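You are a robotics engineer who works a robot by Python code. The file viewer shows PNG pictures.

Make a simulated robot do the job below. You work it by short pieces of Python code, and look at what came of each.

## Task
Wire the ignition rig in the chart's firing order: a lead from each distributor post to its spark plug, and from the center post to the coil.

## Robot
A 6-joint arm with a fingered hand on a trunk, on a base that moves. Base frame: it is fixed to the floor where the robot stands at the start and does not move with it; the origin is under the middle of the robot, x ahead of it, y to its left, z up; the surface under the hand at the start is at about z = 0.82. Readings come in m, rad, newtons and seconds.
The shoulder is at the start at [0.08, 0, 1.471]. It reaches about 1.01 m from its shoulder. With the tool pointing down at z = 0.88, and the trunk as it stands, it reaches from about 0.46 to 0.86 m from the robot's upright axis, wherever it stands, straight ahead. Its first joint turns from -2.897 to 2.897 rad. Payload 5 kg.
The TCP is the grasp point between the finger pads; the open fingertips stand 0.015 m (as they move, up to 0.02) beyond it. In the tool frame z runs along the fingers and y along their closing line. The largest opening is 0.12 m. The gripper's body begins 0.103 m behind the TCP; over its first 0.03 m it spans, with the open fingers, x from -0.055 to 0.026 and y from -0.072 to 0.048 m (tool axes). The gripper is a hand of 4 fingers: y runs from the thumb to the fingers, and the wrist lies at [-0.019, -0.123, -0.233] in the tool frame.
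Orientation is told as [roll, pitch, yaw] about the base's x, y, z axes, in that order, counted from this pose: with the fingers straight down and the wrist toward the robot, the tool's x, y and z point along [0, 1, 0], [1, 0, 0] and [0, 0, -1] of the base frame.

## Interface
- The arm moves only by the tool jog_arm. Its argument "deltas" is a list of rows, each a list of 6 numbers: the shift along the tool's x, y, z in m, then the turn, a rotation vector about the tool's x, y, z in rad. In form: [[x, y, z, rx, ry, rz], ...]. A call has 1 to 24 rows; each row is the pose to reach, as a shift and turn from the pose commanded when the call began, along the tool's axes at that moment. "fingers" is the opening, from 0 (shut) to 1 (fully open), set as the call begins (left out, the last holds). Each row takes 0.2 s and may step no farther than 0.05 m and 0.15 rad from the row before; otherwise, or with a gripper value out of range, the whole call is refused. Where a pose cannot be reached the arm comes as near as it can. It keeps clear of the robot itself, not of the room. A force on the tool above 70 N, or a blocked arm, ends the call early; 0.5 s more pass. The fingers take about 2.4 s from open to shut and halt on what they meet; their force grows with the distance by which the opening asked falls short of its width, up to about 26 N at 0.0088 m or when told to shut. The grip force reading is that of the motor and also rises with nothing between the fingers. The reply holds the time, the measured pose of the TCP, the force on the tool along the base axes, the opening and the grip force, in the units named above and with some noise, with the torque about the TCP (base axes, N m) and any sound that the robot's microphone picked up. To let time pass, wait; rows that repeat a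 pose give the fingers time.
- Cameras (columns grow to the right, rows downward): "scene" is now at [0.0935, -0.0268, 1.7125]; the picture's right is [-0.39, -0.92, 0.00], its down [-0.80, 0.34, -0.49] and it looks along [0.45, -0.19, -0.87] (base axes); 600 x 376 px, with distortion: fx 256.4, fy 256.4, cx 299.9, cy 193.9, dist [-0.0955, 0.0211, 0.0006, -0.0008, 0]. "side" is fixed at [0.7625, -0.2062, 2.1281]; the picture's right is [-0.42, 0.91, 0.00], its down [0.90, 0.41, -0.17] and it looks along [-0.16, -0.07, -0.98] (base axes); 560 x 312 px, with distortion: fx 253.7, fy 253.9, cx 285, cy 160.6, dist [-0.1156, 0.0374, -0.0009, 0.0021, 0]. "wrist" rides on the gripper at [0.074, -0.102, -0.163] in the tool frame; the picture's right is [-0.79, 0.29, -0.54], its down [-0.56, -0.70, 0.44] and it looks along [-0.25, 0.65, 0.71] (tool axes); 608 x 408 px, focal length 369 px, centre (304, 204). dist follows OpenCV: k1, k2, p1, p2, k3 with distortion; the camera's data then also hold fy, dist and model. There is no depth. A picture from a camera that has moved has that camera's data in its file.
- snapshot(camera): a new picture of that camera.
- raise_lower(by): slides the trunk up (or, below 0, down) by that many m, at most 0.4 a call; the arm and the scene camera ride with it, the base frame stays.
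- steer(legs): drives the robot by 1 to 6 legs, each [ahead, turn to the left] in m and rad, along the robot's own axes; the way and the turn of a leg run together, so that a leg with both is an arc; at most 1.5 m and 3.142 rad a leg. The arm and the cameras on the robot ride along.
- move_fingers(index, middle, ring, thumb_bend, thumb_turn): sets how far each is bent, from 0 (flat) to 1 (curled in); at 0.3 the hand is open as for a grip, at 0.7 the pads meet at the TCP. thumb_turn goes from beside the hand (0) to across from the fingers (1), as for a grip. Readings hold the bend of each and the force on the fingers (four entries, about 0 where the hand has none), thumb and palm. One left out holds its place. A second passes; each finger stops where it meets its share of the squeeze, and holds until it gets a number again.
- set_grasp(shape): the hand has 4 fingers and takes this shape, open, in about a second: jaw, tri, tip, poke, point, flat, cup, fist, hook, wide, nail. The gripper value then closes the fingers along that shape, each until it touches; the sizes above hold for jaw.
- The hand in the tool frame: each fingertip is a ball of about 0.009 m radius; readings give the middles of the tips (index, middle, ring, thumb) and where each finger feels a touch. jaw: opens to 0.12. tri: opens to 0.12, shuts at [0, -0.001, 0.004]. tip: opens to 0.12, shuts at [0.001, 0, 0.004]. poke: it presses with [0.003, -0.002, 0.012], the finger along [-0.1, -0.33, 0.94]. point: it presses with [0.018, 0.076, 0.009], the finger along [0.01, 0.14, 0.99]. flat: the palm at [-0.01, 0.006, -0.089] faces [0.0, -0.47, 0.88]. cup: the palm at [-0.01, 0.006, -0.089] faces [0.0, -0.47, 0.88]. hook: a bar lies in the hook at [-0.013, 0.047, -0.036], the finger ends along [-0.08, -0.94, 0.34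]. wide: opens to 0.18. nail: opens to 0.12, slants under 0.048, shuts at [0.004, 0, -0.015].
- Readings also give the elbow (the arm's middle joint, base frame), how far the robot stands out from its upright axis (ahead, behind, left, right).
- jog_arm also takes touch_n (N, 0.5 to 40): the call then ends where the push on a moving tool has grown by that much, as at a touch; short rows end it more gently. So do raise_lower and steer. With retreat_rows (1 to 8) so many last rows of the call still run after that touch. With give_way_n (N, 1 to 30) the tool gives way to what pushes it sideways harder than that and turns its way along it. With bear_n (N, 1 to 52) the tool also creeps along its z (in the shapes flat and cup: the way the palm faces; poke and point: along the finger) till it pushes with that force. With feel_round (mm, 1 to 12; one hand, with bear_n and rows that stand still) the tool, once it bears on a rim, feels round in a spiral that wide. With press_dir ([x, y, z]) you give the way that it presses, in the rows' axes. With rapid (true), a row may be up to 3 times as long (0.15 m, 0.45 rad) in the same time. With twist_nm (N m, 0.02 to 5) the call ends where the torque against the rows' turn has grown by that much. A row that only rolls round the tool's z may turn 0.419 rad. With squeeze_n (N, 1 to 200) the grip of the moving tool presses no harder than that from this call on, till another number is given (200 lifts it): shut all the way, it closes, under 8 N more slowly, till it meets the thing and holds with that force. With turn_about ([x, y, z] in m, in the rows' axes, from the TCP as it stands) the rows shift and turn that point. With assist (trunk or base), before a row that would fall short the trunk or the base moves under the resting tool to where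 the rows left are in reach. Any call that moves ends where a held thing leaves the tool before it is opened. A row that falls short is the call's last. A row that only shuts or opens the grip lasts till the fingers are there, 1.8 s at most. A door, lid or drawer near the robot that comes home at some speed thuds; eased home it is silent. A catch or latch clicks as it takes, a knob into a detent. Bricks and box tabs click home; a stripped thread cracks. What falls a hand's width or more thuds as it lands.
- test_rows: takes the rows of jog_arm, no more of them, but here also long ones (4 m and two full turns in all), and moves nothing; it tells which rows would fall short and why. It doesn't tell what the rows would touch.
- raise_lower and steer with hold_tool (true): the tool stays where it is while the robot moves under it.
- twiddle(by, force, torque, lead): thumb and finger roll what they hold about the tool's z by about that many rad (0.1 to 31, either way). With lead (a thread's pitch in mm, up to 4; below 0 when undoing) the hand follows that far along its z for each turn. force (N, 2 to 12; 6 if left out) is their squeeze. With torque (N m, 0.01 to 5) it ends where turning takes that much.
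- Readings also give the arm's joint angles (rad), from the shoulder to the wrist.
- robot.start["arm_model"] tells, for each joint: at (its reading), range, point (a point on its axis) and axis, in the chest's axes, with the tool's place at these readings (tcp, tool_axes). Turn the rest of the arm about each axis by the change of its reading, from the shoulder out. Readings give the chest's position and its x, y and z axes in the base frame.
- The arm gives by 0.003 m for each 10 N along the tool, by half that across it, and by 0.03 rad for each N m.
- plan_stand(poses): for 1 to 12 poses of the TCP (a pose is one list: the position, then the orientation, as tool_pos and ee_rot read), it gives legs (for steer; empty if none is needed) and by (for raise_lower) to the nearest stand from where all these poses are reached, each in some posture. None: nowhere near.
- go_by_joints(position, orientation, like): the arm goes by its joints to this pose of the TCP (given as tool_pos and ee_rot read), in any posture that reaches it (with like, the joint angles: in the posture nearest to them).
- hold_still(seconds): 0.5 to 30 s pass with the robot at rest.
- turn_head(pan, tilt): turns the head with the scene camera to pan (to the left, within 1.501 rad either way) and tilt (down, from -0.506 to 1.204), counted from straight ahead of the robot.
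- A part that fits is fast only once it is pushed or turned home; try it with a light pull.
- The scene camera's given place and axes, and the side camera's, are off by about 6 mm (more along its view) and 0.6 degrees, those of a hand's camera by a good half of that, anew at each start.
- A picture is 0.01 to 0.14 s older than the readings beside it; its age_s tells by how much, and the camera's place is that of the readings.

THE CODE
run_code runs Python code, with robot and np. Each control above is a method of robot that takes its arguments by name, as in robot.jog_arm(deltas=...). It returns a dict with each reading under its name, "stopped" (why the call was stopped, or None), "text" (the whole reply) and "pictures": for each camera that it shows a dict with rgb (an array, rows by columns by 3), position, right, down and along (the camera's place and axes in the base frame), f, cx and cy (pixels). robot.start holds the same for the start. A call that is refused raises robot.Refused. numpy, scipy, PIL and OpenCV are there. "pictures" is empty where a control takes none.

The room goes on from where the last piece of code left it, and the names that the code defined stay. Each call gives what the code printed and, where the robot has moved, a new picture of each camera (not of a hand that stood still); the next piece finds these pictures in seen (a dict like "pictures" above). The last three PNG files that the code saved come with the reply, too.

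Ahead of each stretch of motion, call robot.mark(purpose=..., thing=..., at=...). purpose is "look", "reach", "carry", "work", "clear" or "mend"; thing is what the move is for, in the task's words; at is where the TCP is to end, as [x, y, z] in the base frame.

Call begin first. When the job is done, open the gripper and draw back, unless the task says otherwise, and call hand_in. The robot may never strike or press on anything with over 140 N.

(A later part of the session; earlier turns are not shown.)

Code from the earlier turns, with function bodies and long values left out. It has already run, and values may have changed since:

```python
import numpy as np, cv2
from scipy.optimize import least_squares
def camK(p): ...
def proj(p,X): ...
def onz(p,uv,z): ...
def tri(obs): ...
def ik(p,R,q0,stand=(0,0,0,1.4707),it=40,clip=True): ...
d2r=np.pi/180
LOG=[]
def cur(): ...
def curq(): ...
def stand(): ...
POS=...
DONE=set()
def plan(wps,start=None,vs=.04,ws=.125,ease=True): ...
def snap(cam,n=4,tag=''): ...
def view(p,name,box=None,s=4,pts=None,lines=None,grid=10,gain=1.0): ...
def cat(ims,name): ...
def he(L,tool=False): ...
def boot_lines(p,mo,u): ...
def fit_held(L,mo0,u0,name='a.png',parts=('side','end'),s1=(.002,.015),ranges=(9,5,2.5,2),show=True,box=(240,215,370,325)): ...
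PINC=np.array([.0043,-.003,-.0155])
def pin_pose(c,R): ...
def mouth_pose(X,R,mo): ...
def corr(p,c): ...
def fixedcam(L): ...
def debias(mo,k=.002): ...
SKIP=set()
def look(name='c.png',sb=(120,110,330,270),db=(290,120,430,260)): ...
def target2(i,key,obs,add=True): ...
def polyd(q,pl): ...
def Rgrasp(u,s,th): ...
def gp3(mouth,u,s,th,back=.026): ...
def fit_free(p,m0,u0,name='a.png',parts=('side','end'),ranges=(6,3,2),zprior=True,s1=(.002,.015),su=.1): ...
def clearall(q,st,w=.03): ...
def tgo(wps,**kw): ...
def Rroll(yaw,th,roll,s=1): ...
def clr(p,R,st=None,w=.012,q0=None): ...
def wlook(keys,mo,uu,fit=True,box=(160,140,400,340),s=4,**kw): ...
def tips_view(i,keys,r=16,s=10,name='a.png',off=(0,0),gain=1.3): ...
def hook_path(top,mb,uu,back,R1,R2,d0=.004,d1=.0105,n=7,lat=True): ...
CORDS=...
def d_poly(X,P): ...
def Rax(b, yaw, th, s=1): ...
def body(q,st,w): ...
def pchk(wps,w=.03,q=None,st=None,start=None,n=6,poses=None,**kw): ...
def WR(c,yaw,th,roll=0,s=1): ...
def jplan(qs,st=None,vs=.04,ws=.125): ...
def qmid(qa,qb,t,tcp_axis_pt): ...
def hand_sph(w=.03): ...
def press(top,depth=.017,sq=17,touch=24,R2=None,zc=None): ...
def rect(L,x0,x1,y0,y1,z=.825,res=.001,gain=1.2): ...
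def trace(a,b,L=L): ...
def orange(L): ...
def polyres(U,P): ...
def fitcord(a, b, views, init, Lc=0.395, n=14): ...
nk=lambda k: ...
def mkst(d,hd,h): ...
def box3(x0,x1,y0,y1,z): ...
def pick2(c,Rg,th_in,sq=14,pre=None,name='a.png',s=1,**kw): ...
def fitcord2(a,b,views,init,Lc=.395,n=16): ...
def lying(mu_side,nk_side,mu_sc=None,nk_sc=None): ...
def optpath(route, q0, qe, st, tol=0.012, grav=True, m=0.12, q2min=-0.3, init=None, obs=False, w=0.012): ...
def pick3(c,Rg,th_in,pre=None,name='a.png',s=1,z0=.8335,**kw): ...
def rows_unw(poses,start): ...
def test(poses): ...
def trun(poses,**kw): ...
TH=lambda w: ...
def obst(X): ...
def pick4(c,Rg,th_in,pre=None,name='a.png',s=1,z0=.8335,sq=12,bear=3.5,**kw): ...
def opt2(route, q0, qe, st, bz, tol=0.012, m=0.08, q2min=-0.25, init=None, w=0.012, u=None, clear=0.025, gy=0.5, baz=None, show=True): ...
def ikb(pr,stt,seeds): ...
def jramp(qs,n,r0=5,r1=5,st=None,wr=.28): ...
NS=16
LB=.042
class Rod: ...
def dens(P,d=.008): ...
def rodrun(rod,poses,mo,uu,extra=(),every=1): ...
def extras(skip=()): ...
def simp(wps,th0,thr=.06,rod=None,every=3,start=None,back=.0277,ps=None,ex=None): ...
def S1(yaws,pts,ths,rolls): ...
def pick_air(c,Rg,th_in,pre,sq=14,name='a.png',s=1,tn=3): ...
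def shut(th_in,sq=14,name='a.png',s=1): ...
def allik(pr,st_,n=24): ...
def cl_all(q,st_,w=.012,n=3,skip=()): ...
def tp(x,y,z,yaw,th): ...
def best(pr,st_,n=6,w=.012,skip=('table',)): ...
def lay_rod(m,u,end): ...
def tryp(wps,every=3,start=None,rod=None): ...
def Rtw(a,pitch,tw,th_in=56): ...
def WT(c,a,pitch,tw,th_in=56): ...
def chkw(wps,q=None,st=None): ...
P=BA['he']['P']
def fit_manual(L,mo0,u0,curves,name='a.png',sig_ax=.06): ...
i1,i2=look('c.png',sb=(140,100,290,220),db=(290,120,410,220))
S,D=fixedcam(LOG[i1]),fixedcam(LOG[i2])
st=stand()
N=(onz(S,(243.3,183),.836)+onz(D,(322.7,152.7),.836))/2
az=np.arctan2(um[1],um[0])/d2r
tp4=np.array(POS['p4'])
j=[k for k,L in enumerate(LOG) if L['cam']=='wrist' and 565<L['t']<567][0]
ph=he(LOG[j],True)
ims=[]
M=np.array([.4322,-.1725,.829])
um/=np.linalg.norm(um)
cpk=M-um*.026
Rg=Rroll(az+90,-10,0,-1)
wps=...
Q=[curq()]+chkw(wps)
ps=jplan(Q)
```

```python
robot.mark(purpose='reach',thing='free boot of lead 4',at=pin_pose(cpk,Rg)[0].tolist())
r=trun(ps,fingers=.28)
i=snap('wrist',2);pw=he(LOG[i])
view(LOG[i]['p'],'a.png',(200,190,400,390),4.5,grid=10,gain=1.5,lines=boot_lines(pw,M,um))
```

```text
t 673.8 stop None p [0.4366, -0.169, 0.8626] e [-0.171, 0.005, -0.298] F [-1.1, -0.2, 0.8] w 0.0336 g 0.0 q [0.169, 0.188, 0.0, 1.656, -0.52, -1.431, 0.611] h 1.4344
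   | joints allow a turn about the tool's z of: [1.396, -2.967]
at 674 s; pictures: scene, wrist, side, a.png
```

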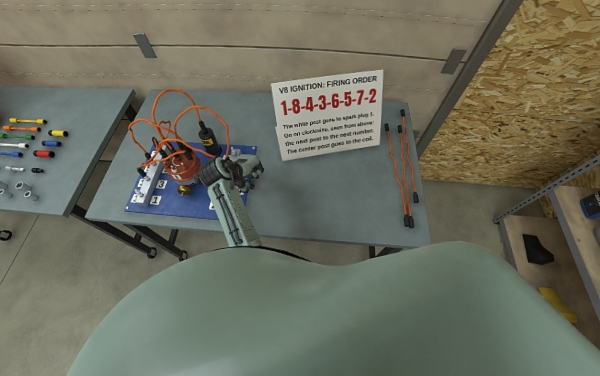

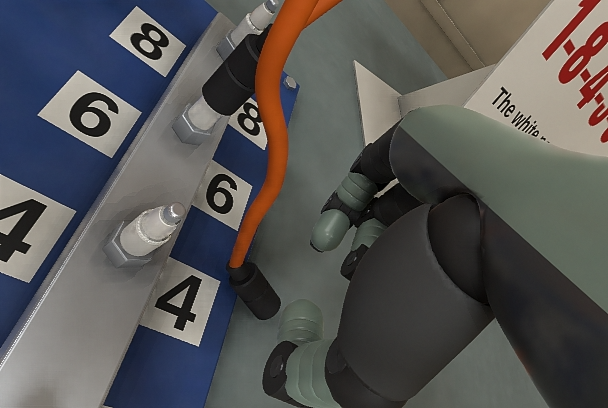

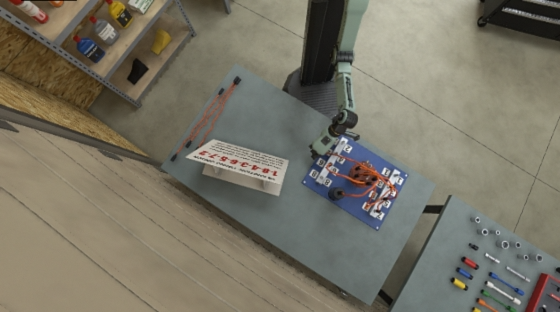

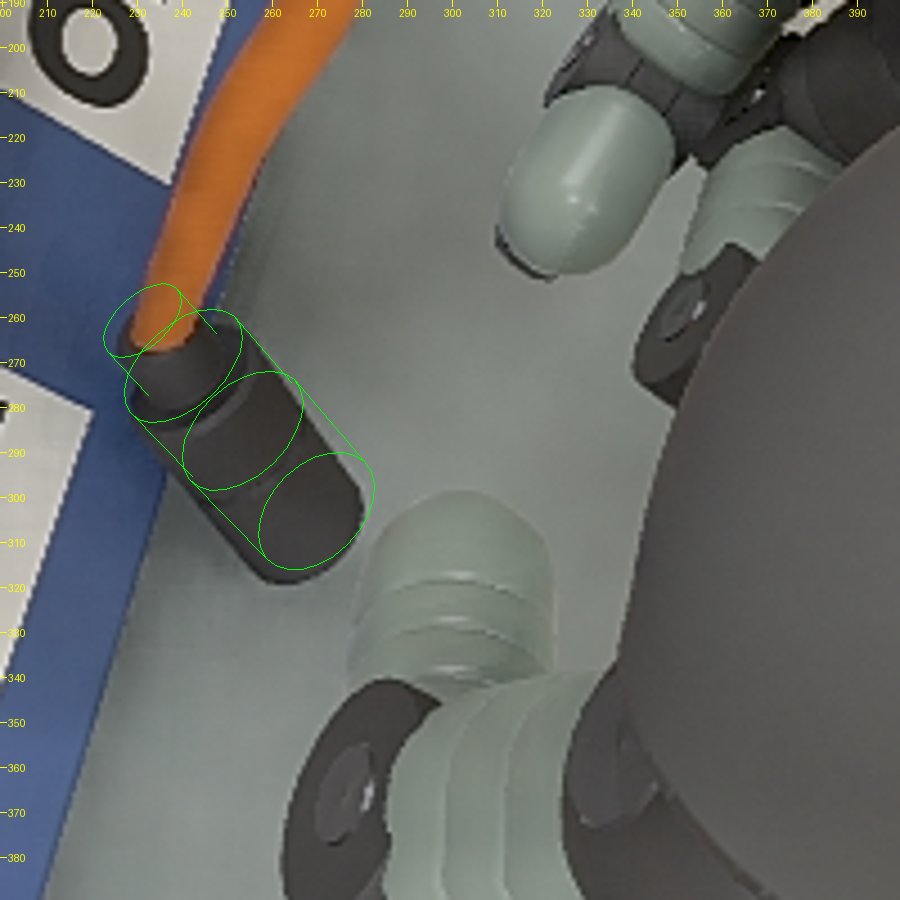

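```python
m_,u_=fit_free(pw,M,um,'a.png',ranges=(7,4,2.5,2),su=.2)
print('edge',onz(pw,(238,292),.828),onz(pw,(210,388),.828),onz(pw,(250,245),.828))
ip4=i;tips_view(i,['p4','p8'],r=20,s=14,name='b.png');print(proj(pw,P['p4']+[0,0,.0025]),proj(pw,P['p4']))
print(m_-u_*.026,m_-u_*.042)
```

```text
mouth [ 0.4299 -0.1716  0.8281] az -109.4 pitch 20.4 (25, 25, 0.2)
edge [ 0.433 -0.15   0.828] [ 0.3825 -0.1436  0.828 ] [ 0.4637 -0.1528  0.828 ]
[[179.735  197.4485]] [[176.3175 200.1428]]
[ 0.438  -0.1486  0.8372] [ 0.4429 -0.1344  0.8428]
at 674 s; pictures: a.png, b.png
```

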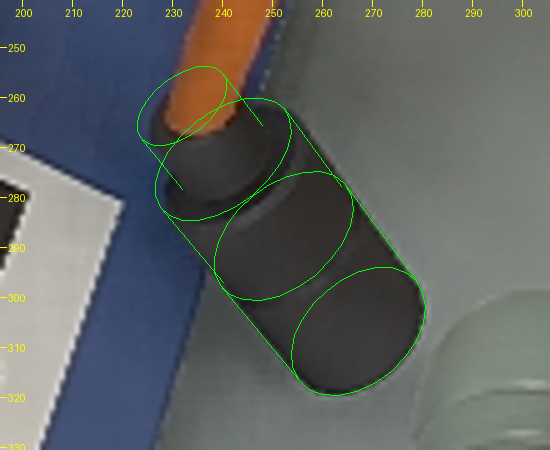

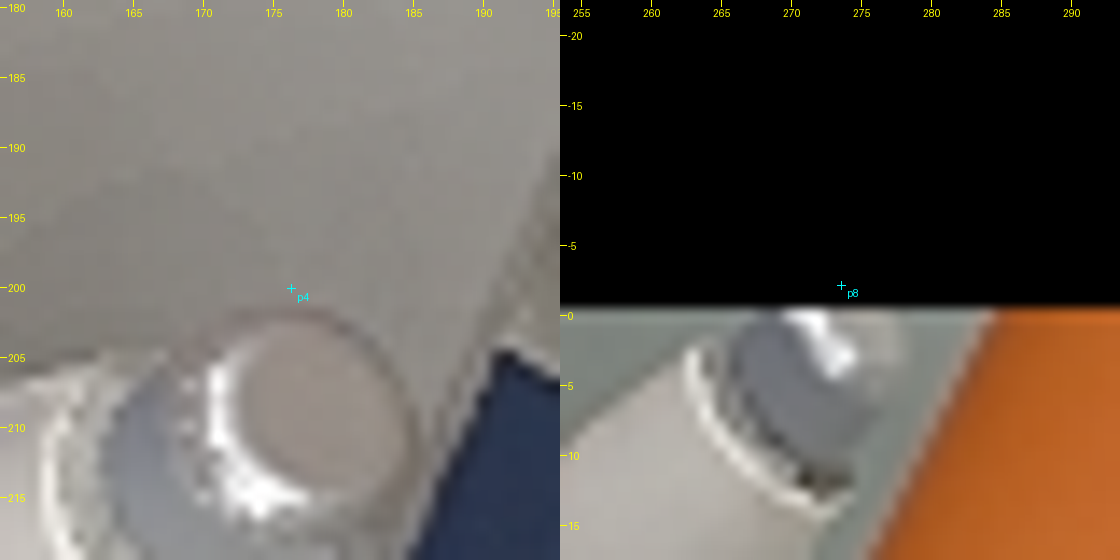

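```python
cpk=np.array([.4378,-.1495,.8385]);Rg=Rroll(-19,-9,-2,-1)
mo,uu=pick4(cpk,Rg,57,pre=pin_pose(cpk+[0,-.002,.018],Rg),s=-1,z0=.8425,sq=18,bear=2.0,box=(250,215,370,335))
i=len(LOG)-1;view(LOG[i]['p'],'b.png',(260,220,360,330),9,gain=2.2,grid=10)
```

```text
touch True [[0.4653, -0.161, 0.836], [0.4154, -0.1434, 0.8393]] F [-0.1, 0.3, 0.6] [None, None, None, [0.0102, -0.0204, -0.0084]]
t 678.3 stop None p [0.4386, -0.159, 0.8221] e [-0.159, 0.031, -0.339] F [1.6, -4.2, 1.9] w 0.0102 g 18.3 q [0.161, 0.209, 0.0, 1.52, -0.52, -1.368, 0.712] h 1.4348
   | mean force: [0.91, -3.46, 2.34]
   | touch: [[0.0054, 0.0078, -0.0127], -, -, [0.0024, -0.009, -0.0156]]
   | joints allow a turn about the tool's z of: [1.571, -2.618]
held mouth [-0.0157 -0.0023 -0.0038] u [-0.8609 -0.0316  0.5079] th -59.5 uy -1.8 back 0.023 off [0.0001 0.0002 0.0002] (15, 25, 0.11)
at 678 s; pictures: scene, wrist, side, a.png, b.png
```

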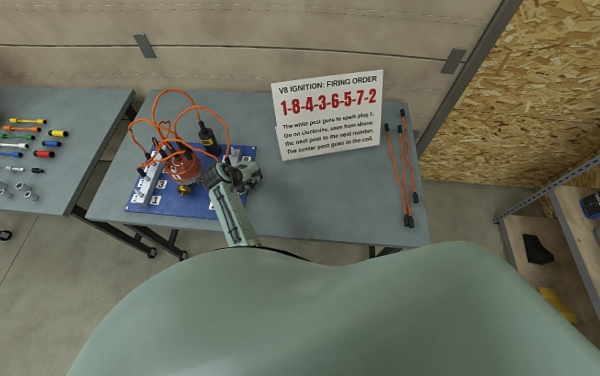

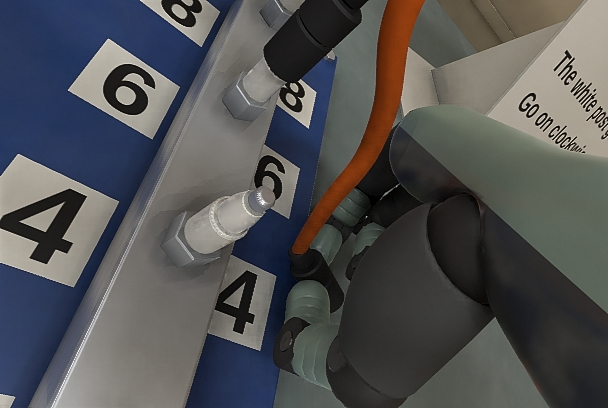

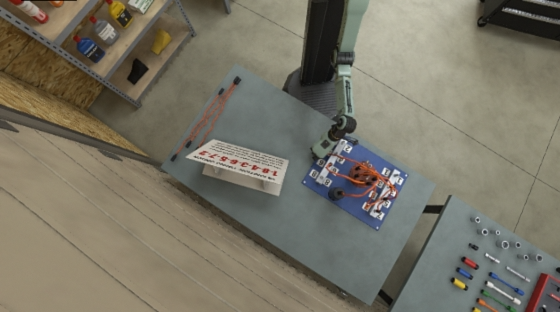

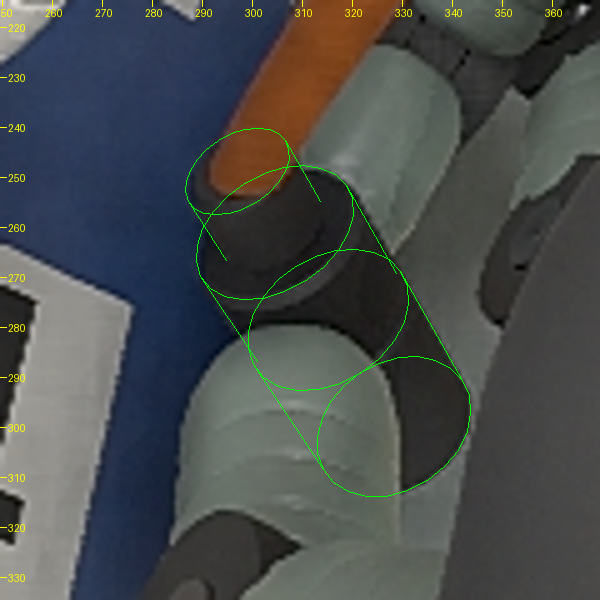

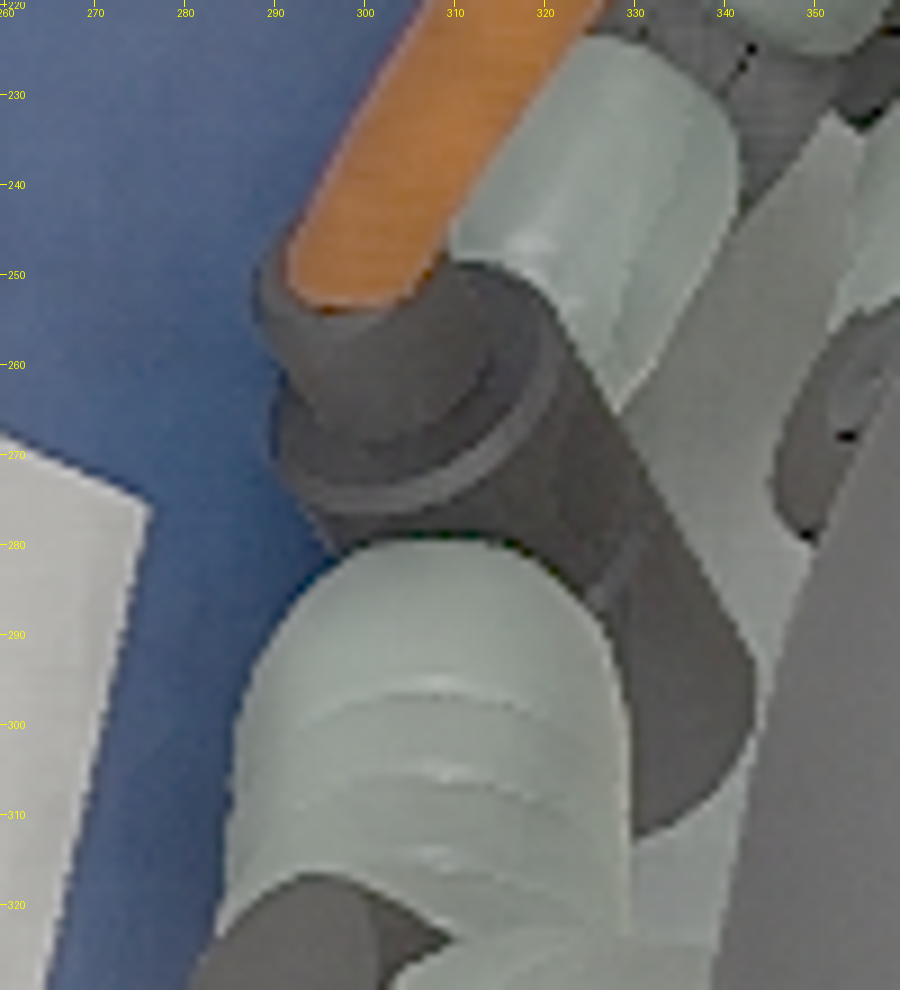

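```python
tips_view(i,['p4'],r=22,s=14,name='b.png',off=(0,10));pw2=he(LOG[i]);print(proj(pw2,P['p4']+[0,0,.0025]))
print(tri([(he(LOG[ip4]),(178,208.5)),(pw2,(267,196))]),POS['p4'])
def extras2(skip=()):
    return extras(skip)
X=dens(CORDS['I'],.001);X=X[np.linspace(0,len(X)-1,NS+1).astype(int)];X=np.vstack([X,X[-1]-[0,0,LB]])
rd=Rod(X,limp=True,anchor=X[-1].copy());EX=extras(('I',))
for a in [X[-1]+[0,0,.03],[.44,-.13,.87],[.437,-.11,.91],[.432,-.09,.92],[.429,-.077,.915],[.429,-.077,.89]]:
    rd.anchor=np.array(a,float);rd.step(nk('d4'),np.array([0,0,1.]),EX);print(np.round(a,3),rd.X[[2,5,8,11,14]].round(3).tolist())
```

```text
[[272.4701 182.2153]]
(array([ 0.4284, -0.0786,  0.9024]), [3.0392403518714363e-05, 3.0392403518919904e-05]) [np.float64(0.4295339740731847), np.float64(-0.07646024611189561), np.float64(0.9075948868572403)]
[ 0.444 -0.134  0.825] [[0.484, 0.1, 1.052], [0.469, 0.032, 1.068], [0.456, -0.031, 1.034], [0.449, -0.077, 0.977], [0.445, -0.113, 0.912]]
[ 0.44 -0.13  0.87] [[0.486, 0.106, 1.055], [0.474, 0.044, 1.09], [0.46, -0.025, 1.073], [0.45, -0.077, 1.022], [0.443, -0.112, 0.957]]
[ 0.437 -0.11   0.91 ] [[0.487, 0.111, 1.057], [0.476, 0.061, 1.108], [0.46, -0.009, 1.109], [0.447, -0.066, 1.065], [0.44, -0.097, 0.999]]
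[ 0.432 -0.09   0.92 ] [[0.487, 0.113, 1.057], [0.475, 0.069, 1.113], [0.456, 0.0, 1.122], [0.441, -0.056, 1.078], [0.434, -0.083, 1.01]]
[ 0.429 -0.077  0.915] [[0.487, 0.113, 1.057], [0.474, 0.07, 1.114], [0.453, 0.001, 1.121], [0.436, -0.053, 1.076], [0.43, -0.074, 1.006]]
[ 0.429 -0.077  0.89 ] [[0.486, 0.111, 1.057], [0.471, 0.061, 1.106], [0.45, -0.008, 1.103], [0.435, -0.057, 1.052], [0.429, -0.076, 0.981]]
at 678 s; pictures: b.png
```

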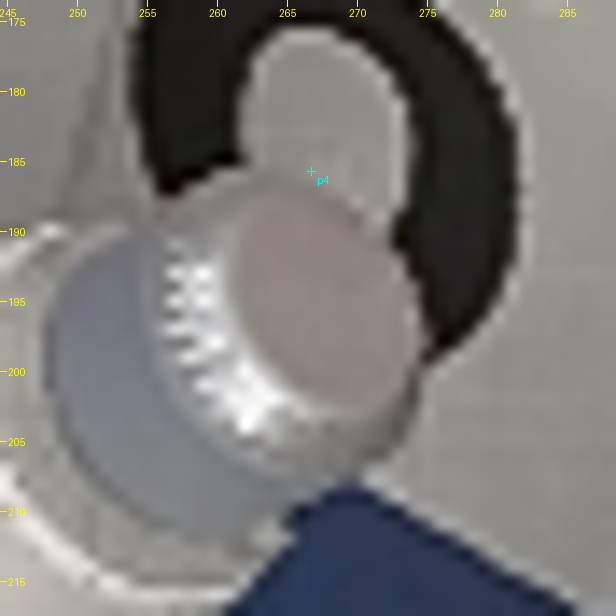

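```python
p,R=cur();c0=p+R@PINC;top=np.array([.4287,-.078,.905])
R1=Rroll(-13,38,0,-1)
wps=[pin_pose(c0+[0,-.002,.012],R),WR([.437,-.142,.89],-16,8,0,-1),mouth_pose(top+[.002,-.02,.012],R1,mo)]
ps=plan(wps,vs=.018,ws=.11);pchk(None,poses=ps,w=.012)
robot.mark(purpose='carry',thing='free boot of lead 4 to spark plug 4',at=mouth_pose(top,R1,mo)[0].tolist())
r=trun(ps)
i=snap('wrist',2);mo,uu,im=fit_held(LOG[i],mo,uu,'a.png',box=(250,215,370,335));pw=he(LOG[i]);print(proj(pw,top))
view(LOG[i]['p'],'b.png',(240,220,360,340),8,gain=1.6,grid=10,pts={'t':proj(pw,top)[0]})
```

```text
rows 10 bad [] marg 0.62 jump 0.1 q2min 0.01 [('cI', (-10, 24, 8)), ('board', (8, 24, 0)), ('table', (16, 24, 0)), ('p6', (21, 20, 9)), ('p4', (24, 25, 8)), ('cC', (27, 1, 9))] qend [ 0.36  0.01  1.87  0.22 -1.02  0.64]
t 680.8 stop None p [0.4338, -0.0837, 0.9231] e [0.668, 0.005, -0.22] F [-0.8, -0.9, -0.4] w 0.0098 g 8.0 q [0.365, 0.007, 0.0, 1.874, 0.234, -1.021, 0.635] h 1.4352
   | touch: [[0.0042, 0.0057, -0.0148], -, -, [0.0028, -0.0103, -0.0165]]
   | joints allow a turn about the tool's z of: [1.571, -2.793]
held mouth [-0.0156 -0.0028 -0.003 ] u [-0.8573 -0.0196  0.5145] th -59.0 uy -1.1 back 0.0232 off [0.0002 0.0003 0.0003] (14, 25, 0.06)
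[[294.3842 307.6684]]
at 681 s; pictures: scene, wrist, side, a.png, b.png
```

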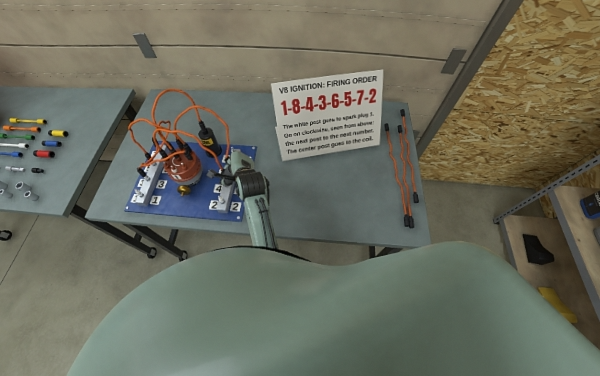

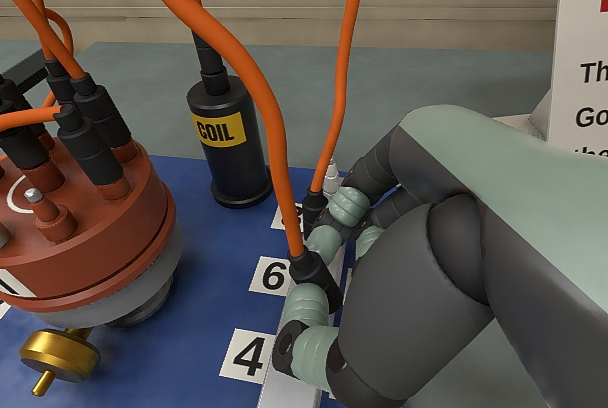

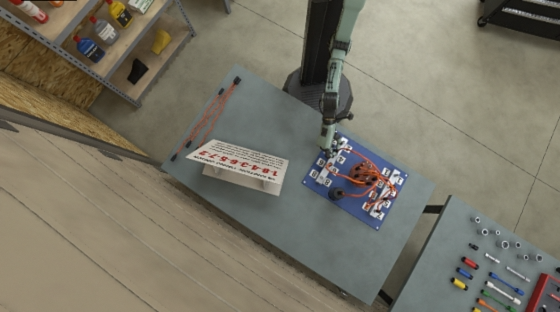

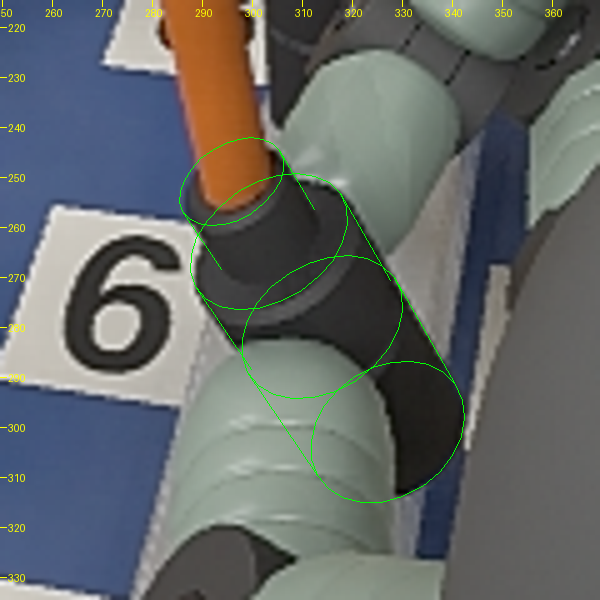

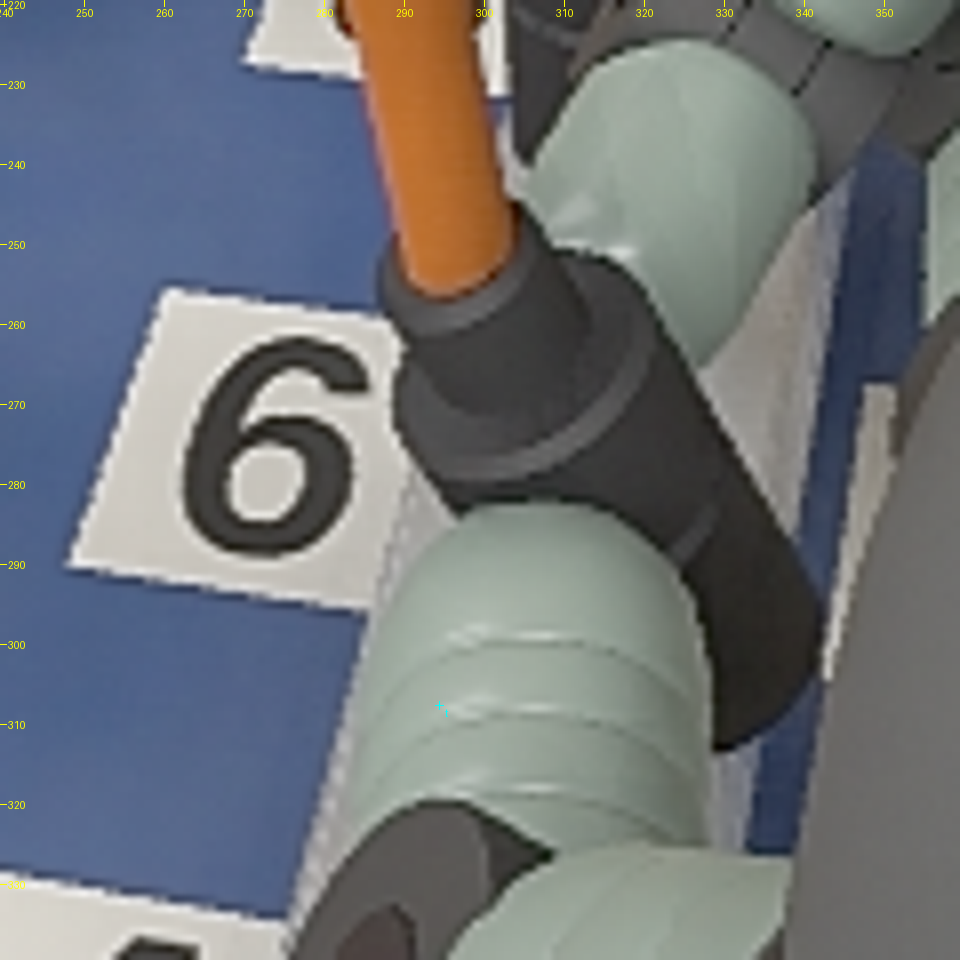

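```python
i3=i;ip42=[k for k,L in enumerate(LOG) if L['cam']=='wrist' and L['tag']=='picked'][-1]
tips_view(i3,['p8','d2'],r=12,s=18,name='a.png',off=(0,2));print([proj(he(LOG[i3]),P[k]+[0,0,.0025]) for k in ('p8','d2','p4')])
tips_view(ip4,['s8'],r=12,s=18,name='b.png');print(proj(he(LOG[ip4]),P['s8']))
print({k:np.round(POS[k],4).tolist() for k in ('p2','p4','p6','p8','p1','p3','p5','p7')})
```

```text
[array([[330.4525, 151.8741]]), array([[ 26.0251, 185.0693]]), array([[291.4619, 304.0216]])]
[[290.0149  79.1338]]
{'p2': [0.3601, -0.0669, 0.9076], 'p4': [0.4295, -0.0765, 0.9076], 'p6': [0.4989, -0.086, 0.9076], 'p8': [0.5683, -0.0956, 0.9076], 'p1': [0.4006, 0.2448, 0.9076], 'p3': [0.47, 0.2352, 0.9076], 'p5': [0.5394, 0.2257, 0.9076], 'p7': [0.6088, 0.2161, 0.9076]}
at 681 s; pictures: a.png, b.png
```

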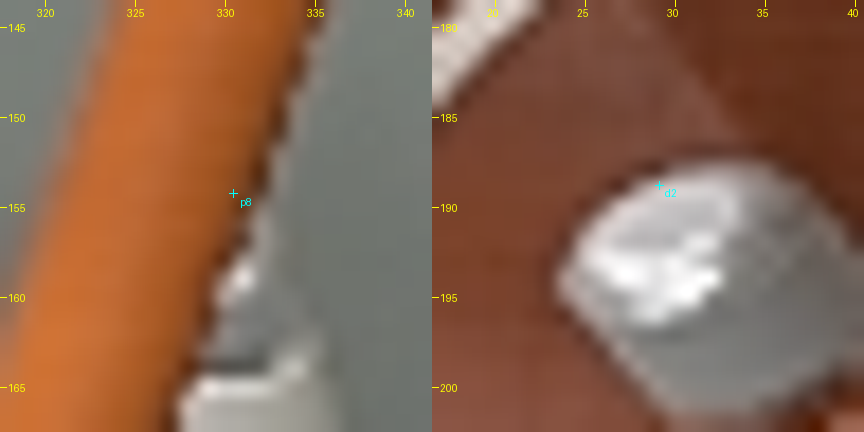

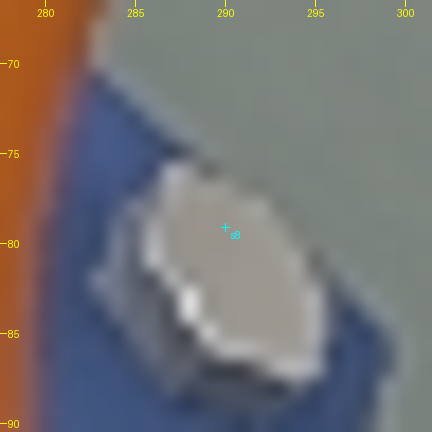

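```python
up=np.array([0,0,.0025])
OBS=[(ip4,P['p4']+up,(178,208.5)),(ip4,P['p8']+up,(274.8,1.0)),(ip4,P['s8'],(290.7,81.8)),(ip42,P['p4']+up,(267.3,195.3)),(i3,P['p8']+up,(330.3,156.8)),(i3,P['d2']+up,(29,190.5))]
def offs(OBS,ref,sv=.0008,sr=.003):
    vs=sorted(set(o[0] for o in OBS));cams={v:he(LOG[v]) for v in vs}
    def cam(x,v):
        k=vs.index(v);return corr(cams[v],np.r_[x[6+6*k:9+6*k],x[3:6]+x[9+6*k:12+6*k]])
    def res(x):
        e=[(proj(cam(x,v),X+x[:3])[0]-uv)/.6 for v,X,uv in OBS]
        return np.r_[np.ravel(e),x[:3]/.005,x[3:6]/.004,x[6:]/np.tile([sv]*3+[sr]*3,len(vs))]
    s=least_squares(res,np.zeros(6+6*len(vs)),x_scale=.002);x=s.x
    print('t',x[:3],'r',x[3:6],'res',np.abs(s.fun[:2*len(OBS)]).round(1))
    def where(X,v):
        K,d,Rc,C=camK(cam(x,v));K,d,R0,C0=camK(cams[v]);return C0+R0.T@Rc@(X+x[:3]-C)
    return where
wh=offs(OBS,i3);print([wh(P['p4']+up,v) for v in (ip4,ip42,i3)])
```

```text
t [-0.0023 -0.0007 -0.0033] r [0.0022 0.0016 0.0022] res [0.2 0.5 1.  0.1 1.3 1.  0.  0.  0.9 0.9 0.3 0.7]
[array([ 0.4272, -0.0778,  0.9048]), array([ 0.4273, -0.0774,  0.9045]), array([ 0.4281, -0.0763,  0.9042])]
at 681 s; pictures: none, as the robot has not moved
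```

```python
top=np.array([.4277,-.0770,.9045]);SKIP.add('p4');p,R1=cur();mb=debias(mo,.001)
R2=Rroll(-14,58,0,-1)
A,B=hook_path(top,mb,uu,.0232,R1,R2,n=4)
ps=plan([mouth_pose(top+[0,-.004,.012],R1,mb),A[0]],vs=.007,ws=.06,ease=False)+A[1:]+B
CI=CORDS.pop('I');pchk(None,poses=ps,w=.012)
robot.mark(purpose='work',thing='lead 4 boot onto spark plug 4',at=(ps[-1][0]-[0,0,.008]).tolist())
r=trun(ps,touch_n=7)
i=snap('wrist',2);m2,u2,im=fit_held(LOG[i],mo,uu,'a.png',box=(250,215,370,335));p,R=cur();print('mouth-top',p+R@m2-top,R@u2)
i1,i2=look('c.png',sb=(190,130,270,210),db=(300,120,380,200))
```

```text
tilt 21 az 73
rows 12 bad [] marg 0.7 jump 0.15 q2min -0.06 [('p6', (5, 1, 3)), ('cC', (13, 1, 6)), ('p2', (18, 3, 11)), ('railR', (32, 22, 11)), ('board', (56, 22, 11)), ('table', (64, 22, 11))] qend [ 0.43 -0.06  1.7   0.69 -0.67  0.44]
t 683.8 stop None p [0.4339, -0.0666, 0.9085] e [1.016, -0.005, -0.246] F [-2.1, 1.2, 5.0] w 0.0098 g 18.4 q [0.428, -0.059, 0.0, 1.705, 0.688, -0.667, 0.442] h 1.4346
   | touch: [[0.0048, 0.0057, -0.015], -, -, [0.0047, -0.011, -0.0142]]
   | joints allow a turn about the tool's z of: [2.793, -2.967]
held mouth [-0.0153 -0.0039 -0.0021] u [-0.8314 -0.0475  0.5536] th -56.3 uy -2.7 back 0.0247 off [-0.0001  0.0003 -0.0002] (14, 25, 0.06)
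mouth-top [ 0.0001  0.0018 -0.0079] [-0.0333  0.042  -0.9986]
at 684 s; pictures: scene, wrist, side, a.png, c.png
```

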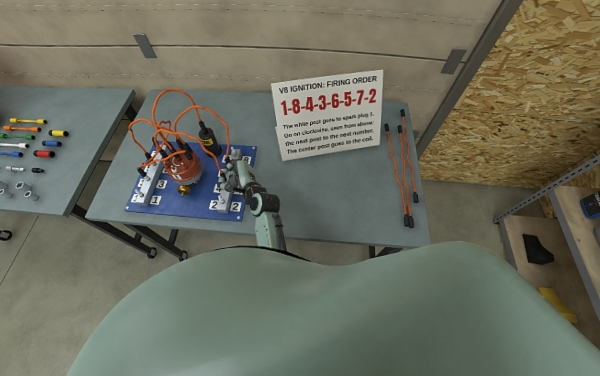

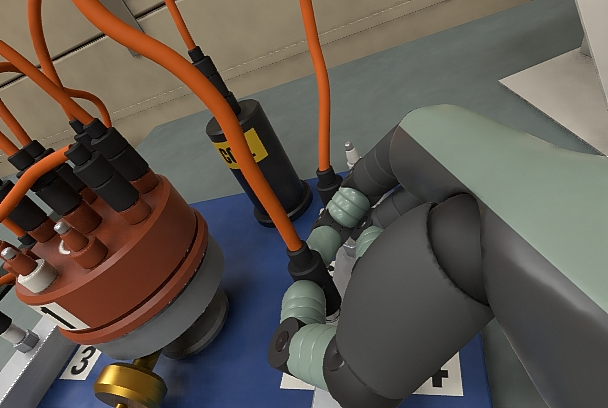

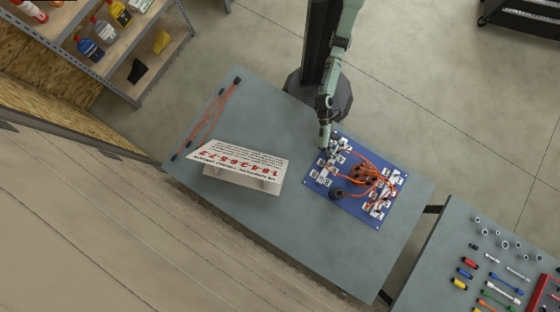

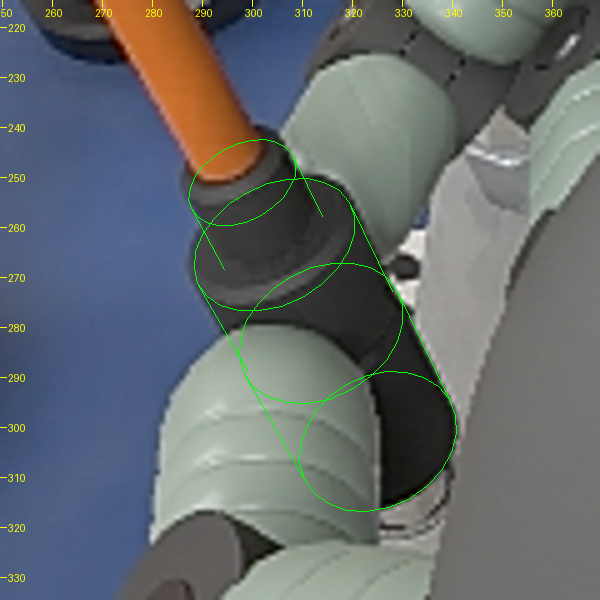

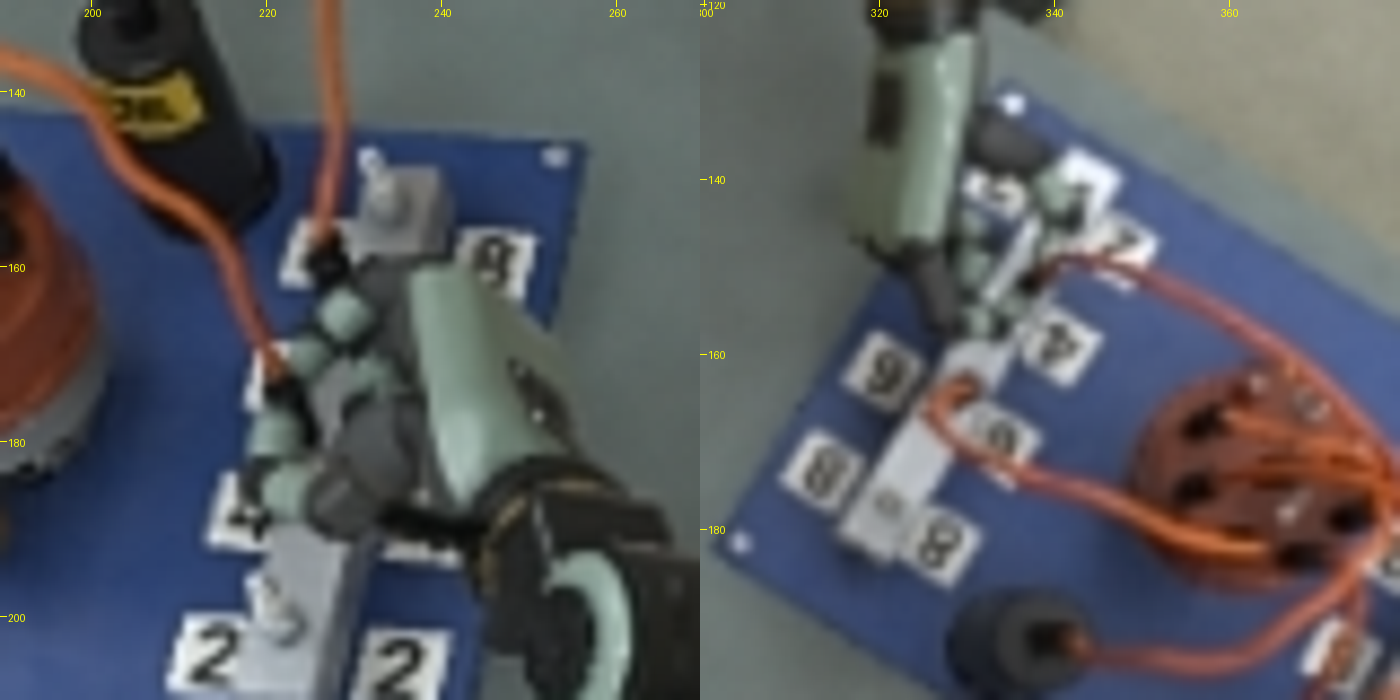

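```python
r=press(top+[0,.0008,0],depth=.014,sq=20)
i=snap('wrist',2);view(LOG[i]['p'],'a.png',(240,220,360,340),7,gain=1.6,grid=10)
```

```text
pinch-top [0.0006 0.0002 0.0168]
rows 6 bad [] marg 0.86 jump 0.01 q2min -0.06 [('p2', (13, 21, 5)), ('p6', (19, 20, 5)), ('cC', (24, 20, 3))] qend [ 0.43 -0.06  1.67  0.72 -0.64  0.4 ]
t 685.2 stop None p [0.4345, -0.0669, 0.8996] e [1.019, -0.008, -0.248] F [-7.4, 1.4, 13.4] w 0.01 g 19.3 q [0.429, -0.058, 0.0, 1.672, 0.716, -0.641, 0.407] h 1.4346
   | touch: [[0.0083, 0.0063, -0.0154], -, -, [0.005, -0.0112, -0.0148]]
   | joints allow a turn about the tool's z of: [2.793, -2.793]
   | heard: snap
at 685 s; pictures: scene, wrist, side, a.png
```

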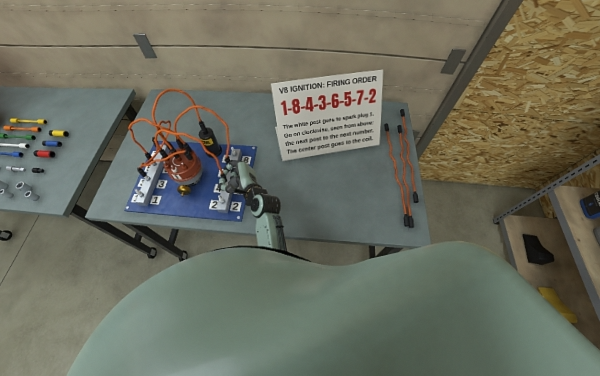

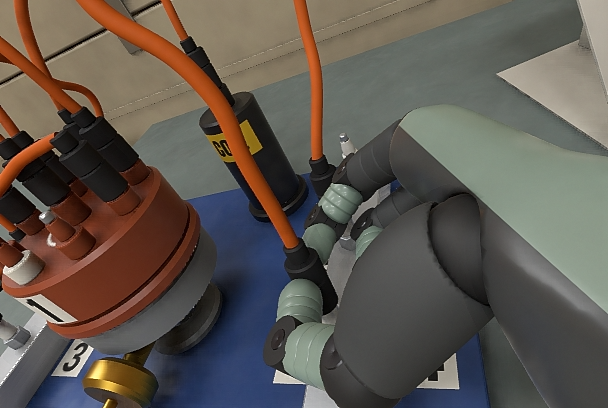

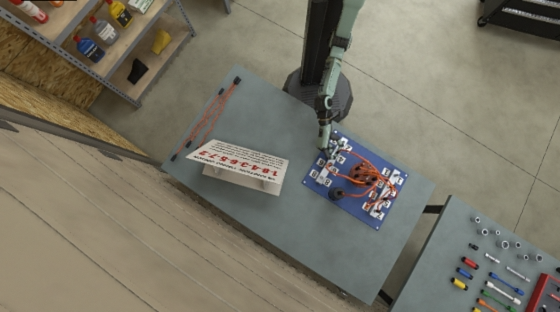

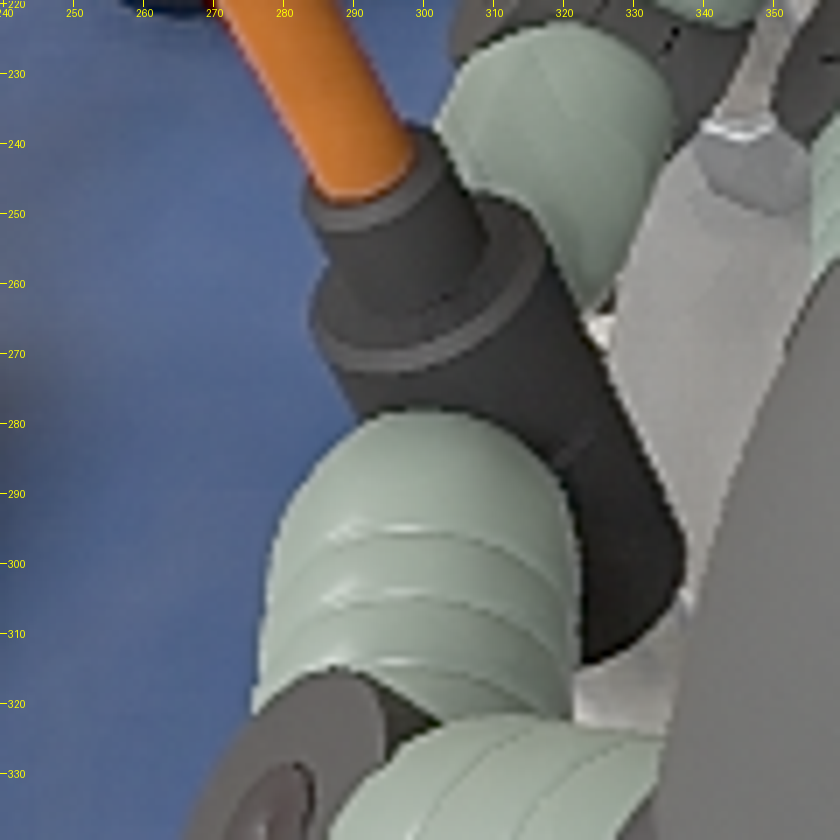

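```python
DONE.add('p4');SKIP.clear()
p,R=cur();c0=p+R@PINC+[-.001,0,0];hb=np.array([np.cos(-104*d2r),np.sin(-104*d2r),0])
out=[pin_pose(c0+[0,0,.003],R),pin_pose(c0+[0,0,.004],R),pin_pose(c0+hb*.008+[0,0,.008],Rroll(-14,56,0,-1)),pin_pose(c0+hb*.025+[0,0,.018],Rroll(-14,52,0,-1)),pin_pose(c0+hb*.05+[0,0,.035],Rroll(-13,46,0,-1)),pin_pose(c0+hb*.085+[0,0,.06],Rroll(-11,39,0,-1)),pin_pose(c0+hb*.11+[0,0,.075],Rroll(-9,33,0,-1))]
qo=pchk(None,poses=out,w=.024,n=5)
robot.mark(purpose='clear',thing='lead 4 boot on spark plug 4',at=out[-1][0].tolist())
r=trun(out,fingers=.2,touch_n=9)
i1=snap('scene',4);i2=snap('side',4);S,D=fixedcam(LOG[i1]),fixedcam(LOG[i2])
a=view(LOG[i1]['p'],None,(360,95,440,250),6,grid=10);b=view(LOG[i2]['p'],None,(155,55,265,175),7.75,grid=10);cat([a,b],'a.png')
a=view(LOG[i1]['p'],None,(130,80,260,220),6.5,grid=10);b=view(LOG[i2]['p'],None,(305,130,410,225),9.5,grid=10);cat([a,b],'b.png')
```

```text
rows 7 bad [] marg 0.49 jump 0.2 q2min -0.07 [('p4', (1, 24, 1)), ('p2', (11, 3, 0)), ('p6', (15, 0, 0)), ('cC', (20, 20, 0)), ('railR', (30, 22, 0))] qend [ 0.6  -0.01  2.08  0.37 -1.31  0.38]
t 691.5 stop None p [0.4037, -0.1793, 0.9654] e [0.57, 0.007, -0.152] F [-0.3, -0.3, 0.4] w 0.025 g 0.0 q [0.604, -0.014, 0.0, 2.072, 0.375, -1.314, 0.37] h 1.4347
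   | joints allow a turn about the tool's z of: [1.047, -2.094]
at 692 s; pictures: scene, wrist, side, a.png, b.png
```

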